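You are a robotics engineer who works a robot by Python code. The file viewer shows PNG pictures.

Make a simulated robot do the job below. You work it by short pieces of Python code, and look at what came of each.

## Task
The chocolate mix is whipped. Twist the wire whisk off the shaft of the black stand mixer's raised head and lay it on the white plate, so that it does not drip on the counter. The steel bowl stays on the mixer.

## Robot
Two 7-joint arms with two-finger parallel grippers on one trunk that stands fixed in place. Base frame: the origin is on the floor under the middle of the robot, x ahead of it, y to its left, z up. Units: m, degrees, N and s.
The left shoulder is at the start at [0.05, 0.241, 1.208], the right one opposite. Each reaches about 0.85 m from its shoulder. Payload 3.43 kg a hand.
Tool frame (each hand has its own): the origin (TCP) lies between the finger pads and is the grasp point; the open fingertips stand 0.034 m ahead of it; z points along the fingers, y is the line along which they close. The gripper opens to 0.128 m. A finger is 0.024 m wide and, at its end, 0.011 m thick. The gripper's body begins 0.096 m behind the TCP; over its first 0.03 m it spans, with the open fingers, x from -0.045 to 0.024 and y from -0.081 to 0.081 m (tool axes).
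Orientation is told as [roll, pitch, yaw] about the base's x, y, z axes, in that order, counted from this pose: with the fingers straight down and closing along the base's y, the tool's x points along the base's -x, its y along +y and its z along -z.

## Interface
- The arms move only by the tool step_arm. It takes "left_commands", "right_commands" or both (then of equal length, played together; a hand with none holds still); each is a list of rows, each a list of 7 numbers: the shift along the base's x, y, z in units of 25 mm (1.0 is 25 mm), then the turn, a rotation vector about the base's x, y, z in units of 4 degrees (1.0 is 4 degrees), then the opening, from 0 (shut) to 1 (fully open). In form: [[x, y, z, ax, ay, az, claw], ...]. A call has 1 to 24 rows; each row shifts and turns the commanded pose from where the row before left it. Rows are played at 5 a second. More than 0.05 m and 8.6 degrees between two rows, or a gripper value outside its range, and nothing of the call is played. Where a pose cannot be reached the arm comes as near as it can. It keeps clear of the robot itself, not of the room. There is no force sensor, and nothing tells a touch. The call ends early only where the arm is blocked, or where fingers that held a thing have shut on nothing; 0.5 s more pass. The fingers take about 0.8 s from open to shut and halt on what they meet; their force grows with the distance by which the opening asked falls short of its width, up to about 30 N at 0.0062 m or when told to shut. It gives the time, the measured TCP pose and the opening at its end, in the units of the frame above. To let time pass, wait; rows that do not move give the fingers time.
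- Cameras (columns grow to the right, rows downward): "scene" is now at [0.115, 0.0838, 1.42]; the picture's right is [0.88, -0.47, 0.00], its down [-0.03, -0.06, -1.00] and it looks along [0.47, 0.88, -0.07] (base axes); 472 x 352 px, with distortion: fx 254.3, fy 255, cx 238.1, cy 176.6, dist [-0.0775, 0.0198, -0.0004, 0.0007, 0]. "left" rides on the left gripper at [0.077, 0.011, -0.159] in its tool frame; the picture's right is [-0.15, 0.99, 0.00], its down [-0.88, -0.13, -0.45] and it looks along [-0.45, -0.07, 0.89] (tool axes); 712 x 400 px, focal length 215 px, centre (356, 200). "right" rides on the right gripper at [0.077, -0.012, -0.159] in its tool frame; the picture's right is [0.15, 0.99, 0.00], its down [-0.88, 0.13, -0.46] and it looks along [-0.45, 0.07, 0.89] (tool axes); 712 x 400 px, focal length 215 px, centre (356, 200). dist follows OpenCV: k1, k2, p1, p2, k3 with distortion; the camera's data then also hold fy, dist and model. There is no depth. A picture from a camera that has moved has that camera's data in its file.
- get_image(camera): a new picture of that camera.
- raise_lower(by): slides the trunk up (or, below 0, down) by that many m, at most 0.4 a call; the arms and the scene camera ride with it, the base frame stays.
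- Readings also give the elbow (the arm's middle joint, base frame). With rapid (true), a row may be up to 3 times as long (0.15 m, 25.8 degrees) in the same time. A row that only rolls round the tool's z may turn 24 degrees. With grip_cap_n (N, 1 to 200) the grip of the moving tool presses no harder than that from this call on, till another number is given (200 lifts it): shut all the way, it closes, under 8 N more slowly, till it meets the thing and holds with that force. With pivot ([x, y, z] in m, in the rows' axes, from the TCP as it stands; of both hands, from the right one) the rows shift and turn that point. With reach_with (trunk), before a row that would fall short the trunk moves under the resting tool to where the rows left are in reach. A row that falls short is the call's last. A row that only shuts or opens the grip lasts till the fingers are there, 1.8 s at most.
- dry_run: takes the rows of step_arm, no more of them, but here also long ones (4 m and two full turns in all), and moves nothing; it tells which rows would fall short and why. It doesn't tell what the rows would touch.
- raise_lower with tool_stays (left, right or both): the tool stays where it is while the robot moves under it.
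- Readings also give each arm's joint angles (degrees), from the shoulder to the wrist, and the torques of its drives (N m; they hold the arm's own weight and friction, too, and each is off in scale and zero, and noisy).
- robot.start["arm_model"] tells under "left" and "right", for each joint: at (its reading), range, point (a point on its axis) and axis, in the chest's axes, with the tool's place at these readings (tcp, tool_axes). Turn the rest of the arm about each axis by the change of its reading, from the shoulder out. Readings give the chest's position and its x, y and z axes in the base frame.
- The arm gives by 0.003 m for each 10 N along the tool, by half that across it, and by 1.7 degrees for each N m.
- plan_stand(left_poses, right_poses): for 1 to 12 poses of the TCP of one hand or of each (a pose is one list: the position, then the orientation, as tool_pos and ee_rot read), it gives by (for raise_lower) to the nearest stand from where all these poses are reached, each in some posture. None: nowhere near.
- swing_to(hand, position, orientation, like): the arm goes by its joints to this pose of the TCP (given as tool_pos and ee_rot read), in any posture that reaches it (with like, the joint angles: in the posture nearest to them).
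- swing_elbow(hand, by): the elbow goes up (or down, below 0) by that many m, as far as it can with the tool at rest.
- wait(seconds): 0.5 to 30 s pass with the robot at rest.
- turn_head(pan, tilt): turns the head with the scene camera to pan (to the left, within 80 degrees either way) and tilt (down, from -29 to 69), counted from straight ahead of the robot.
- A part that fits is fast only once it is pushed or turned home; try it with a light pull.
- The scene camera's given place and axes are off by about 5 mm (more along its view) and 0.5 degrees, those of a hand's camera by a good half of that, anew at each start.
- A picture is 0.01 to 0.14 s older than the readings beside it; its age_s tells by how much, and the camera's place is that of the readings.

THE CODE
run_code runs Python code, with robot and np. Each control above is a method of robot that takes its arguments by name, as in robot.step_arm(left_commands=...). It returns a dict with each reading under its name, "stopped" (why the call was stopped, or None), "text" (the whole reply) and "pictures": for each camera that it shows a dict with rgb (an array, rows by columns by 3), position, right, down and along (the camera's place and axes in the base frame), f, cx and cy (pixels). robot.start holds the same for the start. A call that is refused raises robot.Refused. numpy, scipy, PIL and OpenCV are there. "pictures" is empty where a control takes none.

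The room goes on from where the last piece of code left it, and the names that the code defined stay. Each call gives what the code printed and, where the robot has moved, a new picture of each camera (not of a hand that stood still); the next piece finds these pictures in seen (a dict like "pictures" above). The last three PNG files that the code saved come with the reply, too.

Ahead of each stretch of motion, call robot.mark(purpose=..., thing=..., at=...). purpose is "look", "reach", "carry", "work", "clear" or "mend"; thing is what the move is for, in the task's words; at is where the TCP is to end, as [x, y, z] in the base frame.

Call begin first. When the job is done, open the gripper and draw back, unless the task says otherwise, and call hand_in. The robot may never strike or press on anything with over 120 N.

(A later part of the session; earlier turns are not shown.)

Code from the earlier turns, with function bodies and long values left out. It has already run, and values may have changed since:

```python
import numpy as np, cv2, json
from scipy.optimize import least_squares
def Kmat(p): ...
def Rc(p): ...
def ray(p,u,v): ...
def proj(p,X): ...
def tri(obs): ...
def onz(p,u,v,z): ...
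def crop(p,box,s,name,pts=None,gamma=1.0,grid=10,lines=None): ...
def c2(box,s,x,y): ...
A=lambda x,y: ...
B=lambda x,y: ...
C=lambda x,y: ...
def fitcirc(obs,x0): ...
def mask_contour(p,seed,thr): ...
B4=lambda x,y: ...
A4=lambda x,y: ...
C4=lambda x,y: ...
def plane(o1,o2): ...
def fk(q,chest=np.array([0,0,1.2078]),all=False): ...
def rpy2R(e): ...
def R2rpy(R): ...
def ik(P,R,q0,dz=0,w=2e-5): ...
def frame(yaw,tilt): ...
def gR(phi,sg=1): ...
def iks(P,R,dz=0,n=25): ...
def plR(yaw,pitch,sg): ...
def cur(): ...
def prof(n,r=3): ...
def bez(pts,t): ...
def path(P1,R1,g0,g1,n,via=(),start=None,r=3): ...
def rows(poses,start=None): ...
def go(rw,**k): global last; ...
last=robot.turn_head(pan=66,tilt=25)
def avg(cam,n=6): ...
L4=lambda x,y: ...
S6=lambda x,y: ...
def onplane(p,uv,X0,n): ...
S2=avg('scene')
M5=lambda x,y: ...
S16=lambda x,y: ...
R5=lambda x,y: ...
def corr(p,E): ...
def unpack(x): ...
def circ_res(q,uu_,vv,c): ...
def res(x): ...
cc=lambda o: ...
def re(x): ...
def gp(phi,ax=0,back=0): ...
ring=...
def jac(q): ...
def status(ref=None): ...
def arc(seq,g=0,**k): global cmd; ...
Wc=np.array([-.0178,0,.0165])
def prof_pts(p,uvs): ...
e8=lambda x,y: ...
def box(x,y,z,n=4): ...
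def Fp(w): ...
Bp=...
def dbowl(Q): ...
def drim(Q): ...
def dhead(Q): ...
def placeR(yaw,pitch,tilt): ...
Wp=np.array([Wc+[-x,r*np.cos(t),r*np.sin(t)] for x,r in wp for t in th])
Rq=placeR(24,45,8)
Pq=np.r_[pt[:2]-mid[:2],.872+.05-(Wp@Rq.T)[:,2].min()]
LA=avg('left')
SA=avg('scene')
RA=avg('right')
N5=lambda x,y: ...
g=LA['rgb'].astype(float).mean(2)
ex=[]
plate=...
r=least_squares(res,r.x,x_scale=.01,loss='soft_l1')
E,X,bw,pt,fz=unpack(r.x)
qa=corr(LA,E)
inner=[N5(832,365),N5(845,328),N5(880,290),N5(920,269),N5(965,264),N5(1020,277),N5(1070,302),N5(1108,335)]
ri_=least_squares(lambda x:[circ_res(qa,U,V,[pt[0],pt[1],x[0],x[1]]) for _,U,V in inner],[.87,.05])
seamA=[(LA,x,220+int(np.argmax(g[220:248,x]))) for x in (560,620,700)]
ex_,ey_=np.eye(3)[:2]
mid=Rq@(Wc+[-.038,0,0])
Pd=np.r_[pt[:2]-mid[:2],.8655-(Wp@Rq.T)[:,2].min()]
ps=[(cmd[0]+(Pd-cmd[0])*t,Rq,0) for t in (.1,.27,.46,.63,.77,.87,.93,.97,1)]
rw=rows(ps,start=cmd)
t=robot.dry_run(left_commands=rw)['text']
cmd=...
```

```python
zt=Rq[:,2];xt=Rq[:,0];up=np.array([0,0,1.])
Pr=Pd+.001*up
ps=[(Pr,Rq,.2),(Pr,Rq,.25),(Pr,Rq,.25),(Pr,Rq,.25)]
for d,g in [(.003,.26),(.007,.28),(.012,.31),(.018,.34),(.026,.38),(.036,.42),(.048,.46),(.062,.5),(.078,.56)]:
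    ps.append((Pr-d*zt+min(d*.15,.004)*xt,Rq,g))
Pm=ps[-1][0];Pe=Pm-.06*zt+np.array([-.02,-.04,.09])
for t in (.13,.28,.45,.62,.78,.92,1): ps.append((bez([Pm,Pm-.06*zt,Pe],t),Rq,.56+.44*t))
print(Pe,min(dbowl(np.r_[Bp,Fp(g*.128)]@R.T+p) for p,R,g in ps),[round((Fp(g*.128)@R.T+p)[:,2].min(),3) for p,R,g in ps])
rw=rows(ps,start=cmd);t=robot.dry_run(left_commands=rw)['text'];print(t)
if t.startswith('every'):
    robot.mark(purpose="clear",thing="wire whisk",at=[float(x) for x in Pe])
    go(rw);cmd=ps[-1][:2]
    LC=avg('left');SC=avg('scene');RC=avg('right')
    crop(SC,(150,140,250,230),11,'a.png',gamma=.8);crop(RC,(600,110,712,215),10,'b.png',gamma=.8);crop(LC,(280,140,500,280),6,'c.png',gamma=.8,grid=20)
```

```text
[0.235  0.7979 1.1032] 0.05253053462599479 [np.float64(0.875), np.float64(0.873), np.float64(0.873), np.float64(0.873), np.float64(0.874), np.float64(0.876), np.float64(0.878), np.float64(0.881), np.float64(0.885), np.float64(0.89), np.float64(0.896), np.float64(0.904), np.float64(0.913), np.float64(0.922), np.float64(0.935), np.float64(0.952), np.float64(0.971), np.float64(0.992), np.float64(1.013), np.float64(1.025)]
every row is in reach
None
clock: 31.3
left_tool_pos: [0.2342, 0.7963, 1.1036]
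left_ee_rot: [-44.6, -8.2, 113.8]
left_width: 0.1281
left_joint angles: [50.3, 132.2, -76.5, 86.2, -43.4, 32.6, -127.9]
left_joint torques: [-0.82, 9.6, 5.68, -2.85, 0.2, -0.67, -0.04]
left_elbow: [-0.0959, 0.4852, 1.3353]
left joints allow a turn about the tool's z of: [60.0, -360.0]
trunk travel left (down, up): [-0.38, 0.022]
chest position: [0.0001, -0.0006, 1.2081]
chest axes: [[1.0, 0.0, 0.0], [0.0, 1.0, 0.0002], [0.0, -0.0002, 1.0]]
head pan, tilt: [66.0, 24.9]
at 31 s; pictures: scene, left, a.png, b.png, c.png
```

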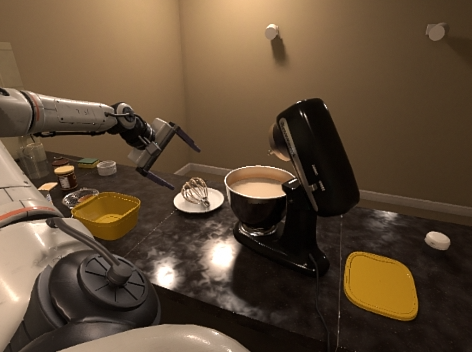

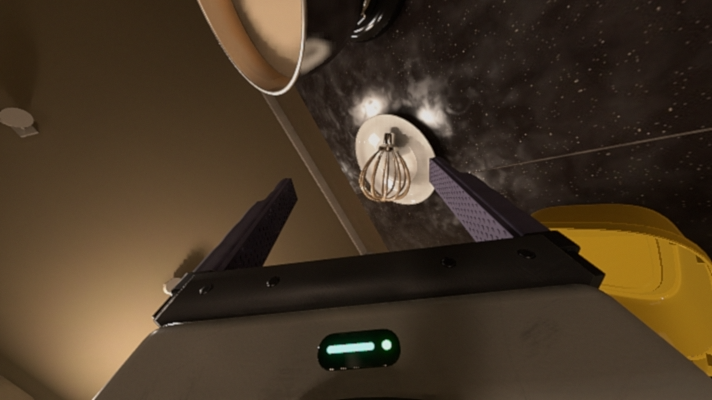

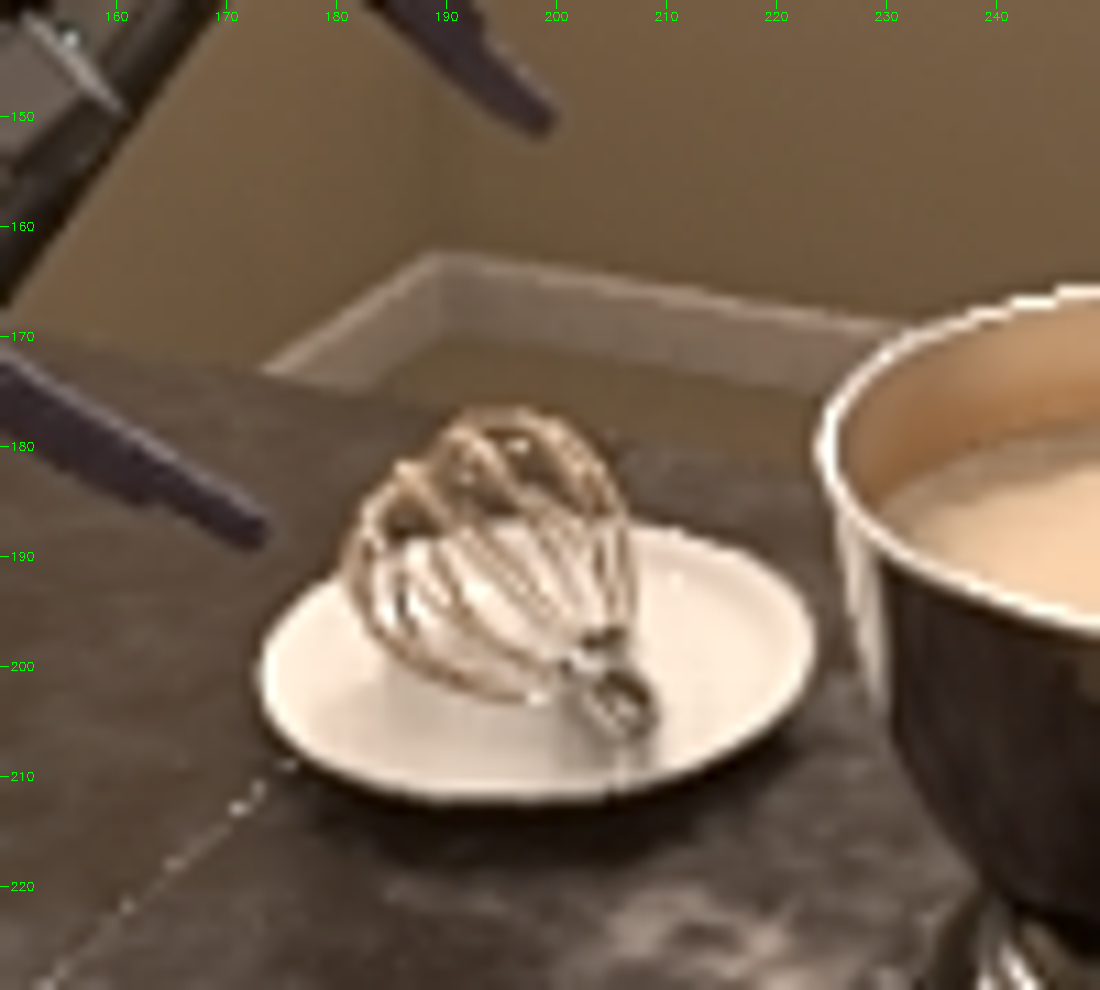

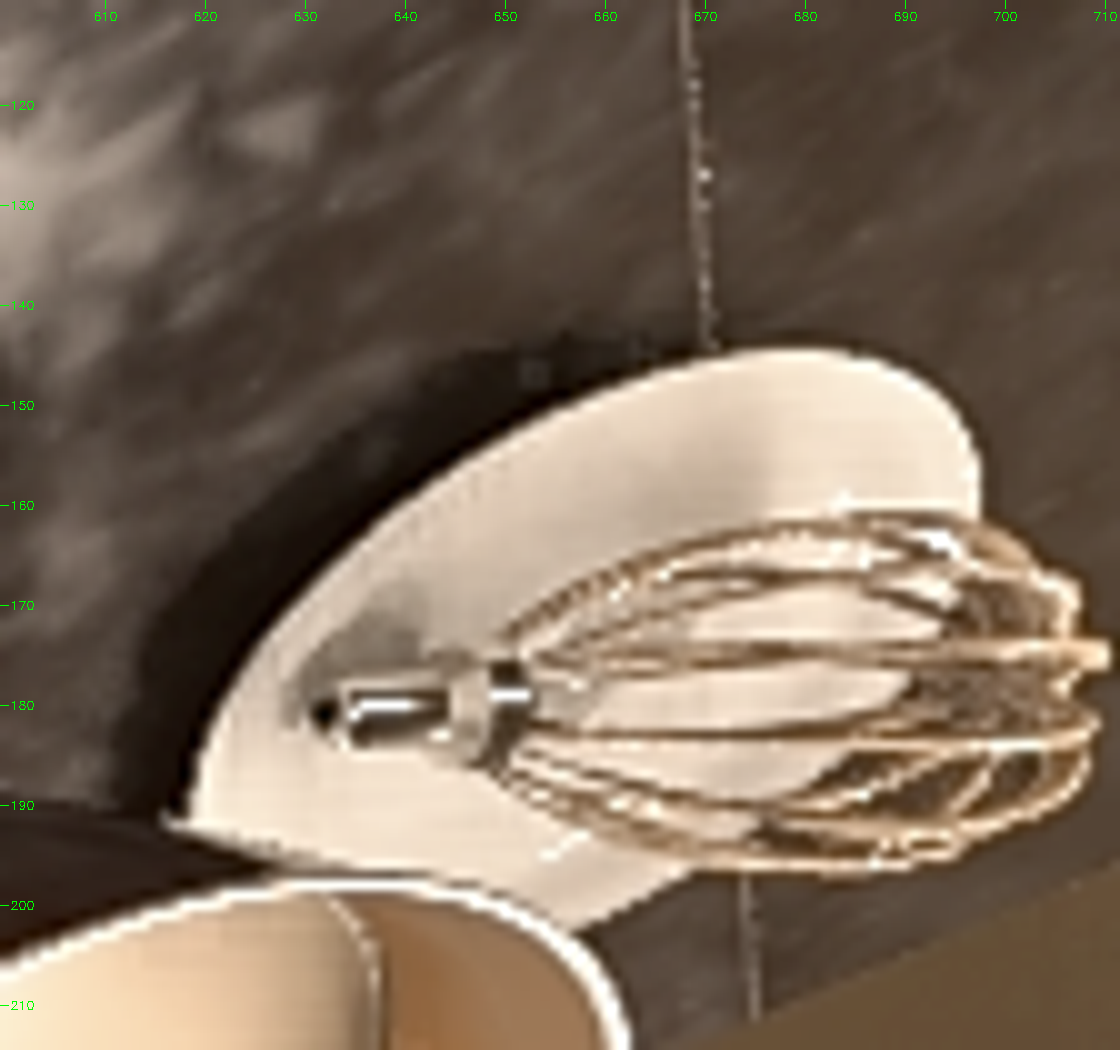

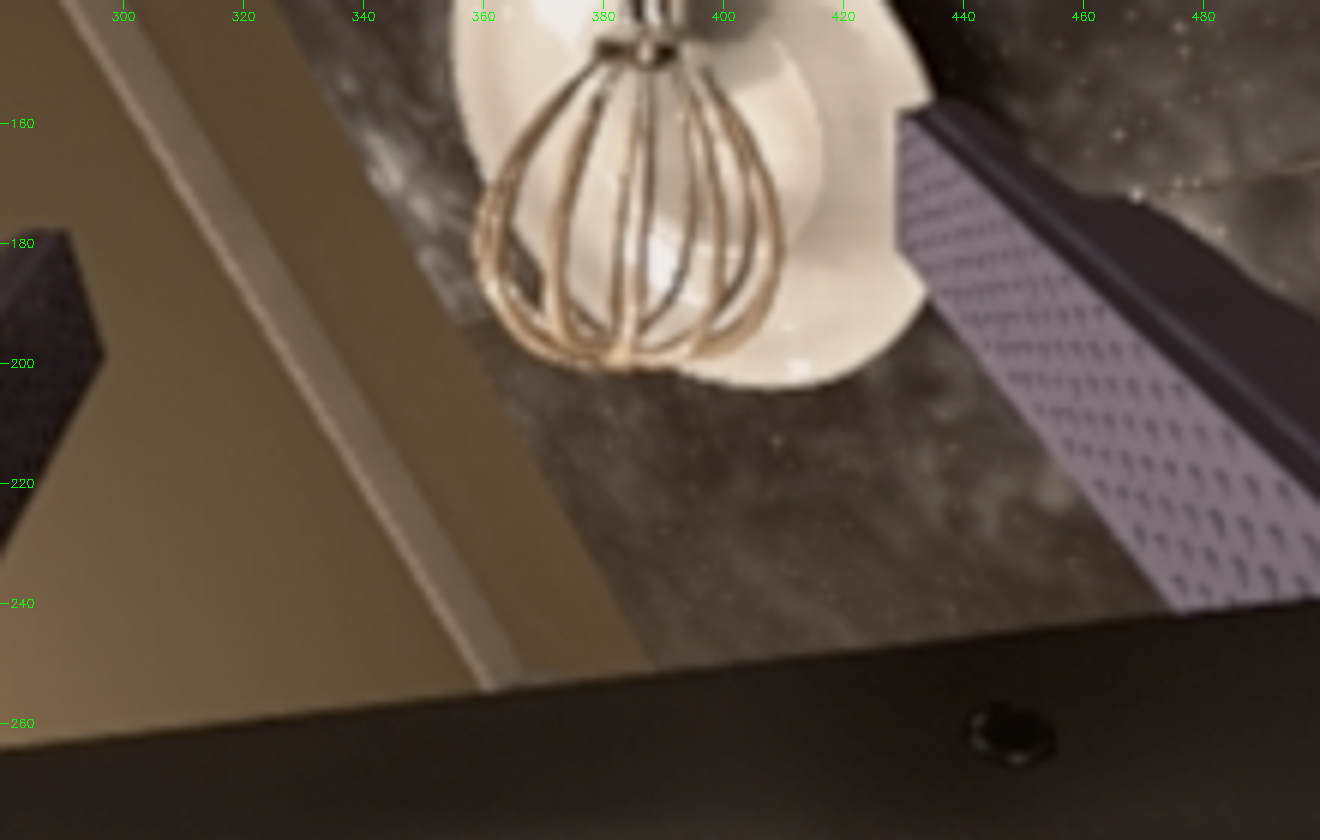

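```python
LC['cam']=0;SC['cam']=1;RC['cam']=2
for n,o in {'hub end':[(SC,206.3,203.8),(RC,632,181),(LC,389.5,133)],'tip':[(LC,384,197),(RC,699,172.5)]}.items():
    Y,e=tri([cc(q) for q in o]);print(n,Y,e,'from plate centre',np.linalg.norm(Y[:2]-pt[:2]).round(3))
LD=avg('left');print('change',np.abs(LD['rgb'].astype(float)-LC['rgb'])[125:210,350:420].mean())
crop(S2,(0,80,472,352),3,'a.png',gamma=.7,grid=0);crop(avg('scene'),(0,80,472,352),3,'b.png',gamma=.7,grid=0)
```

```text
hub end [0.3429 0.8844 0.8842] [0.0058, 0.006, 0.0008] from plate centre 0.069
tip [0.2892 0.9722 0.9379] [0.0079, 0.0079] from plate centre 0.044
change 3.843529411764706
at 31 s; pictures: a.png, b.png
```

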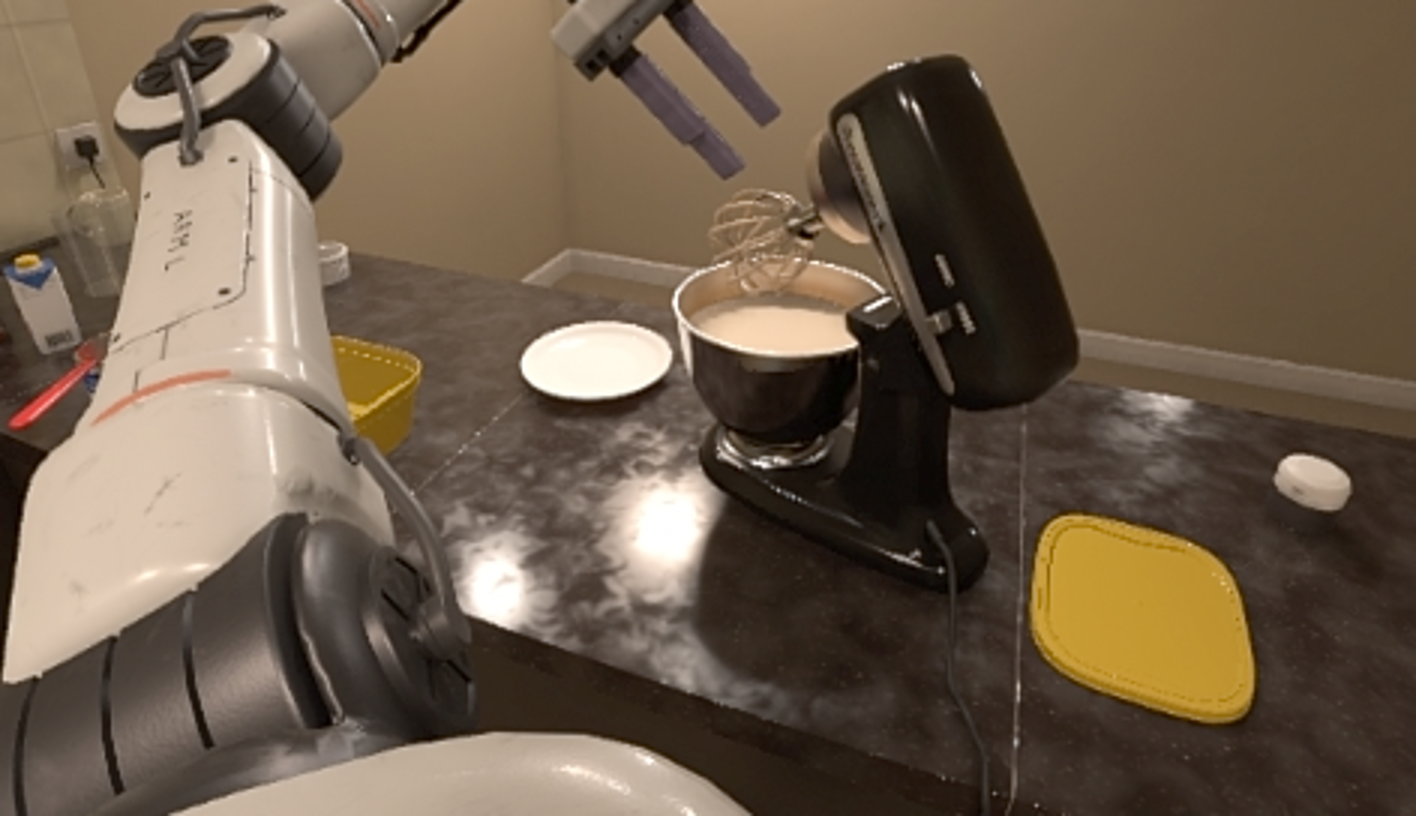

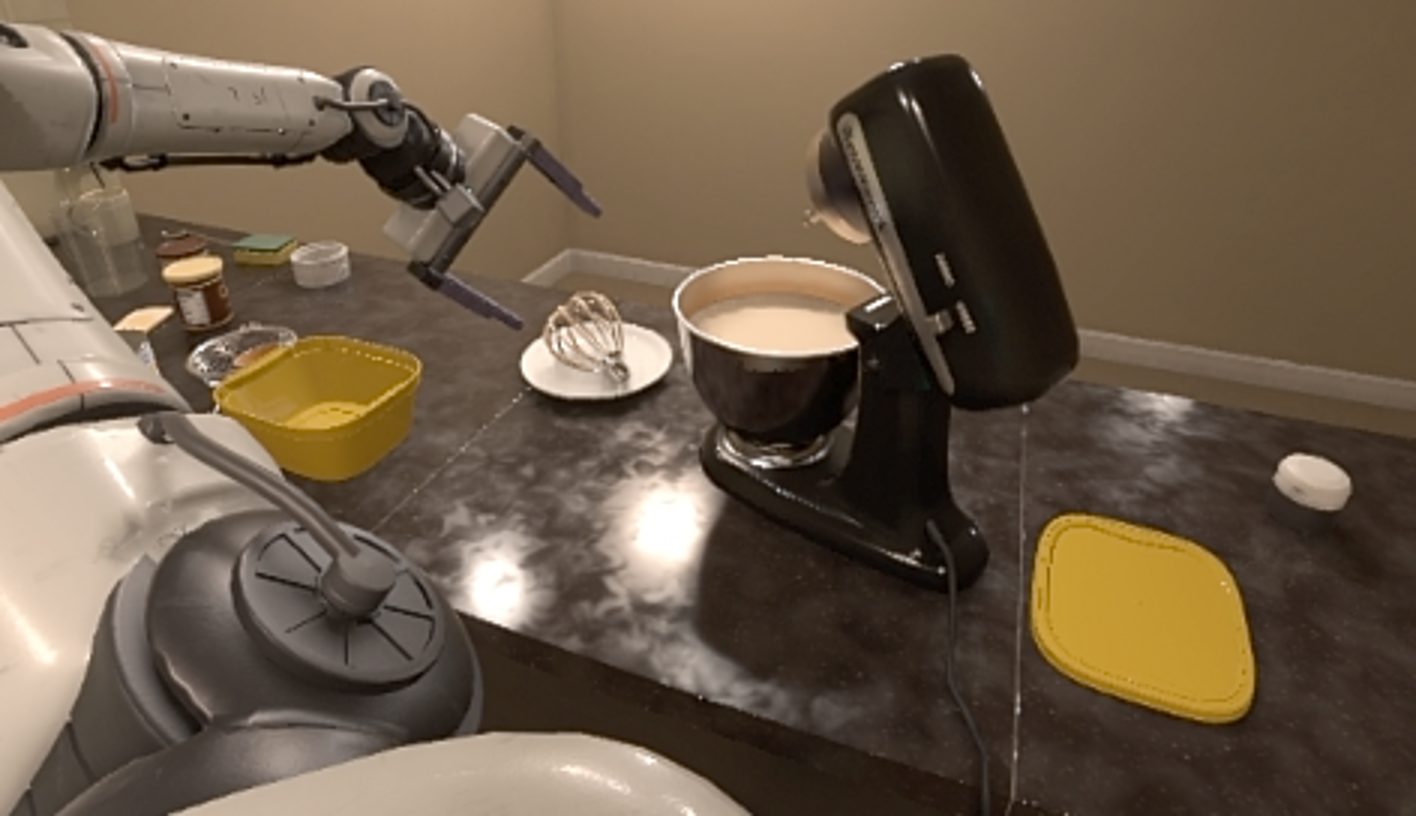

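Request:
hand_in()

```text
Handed in.
```

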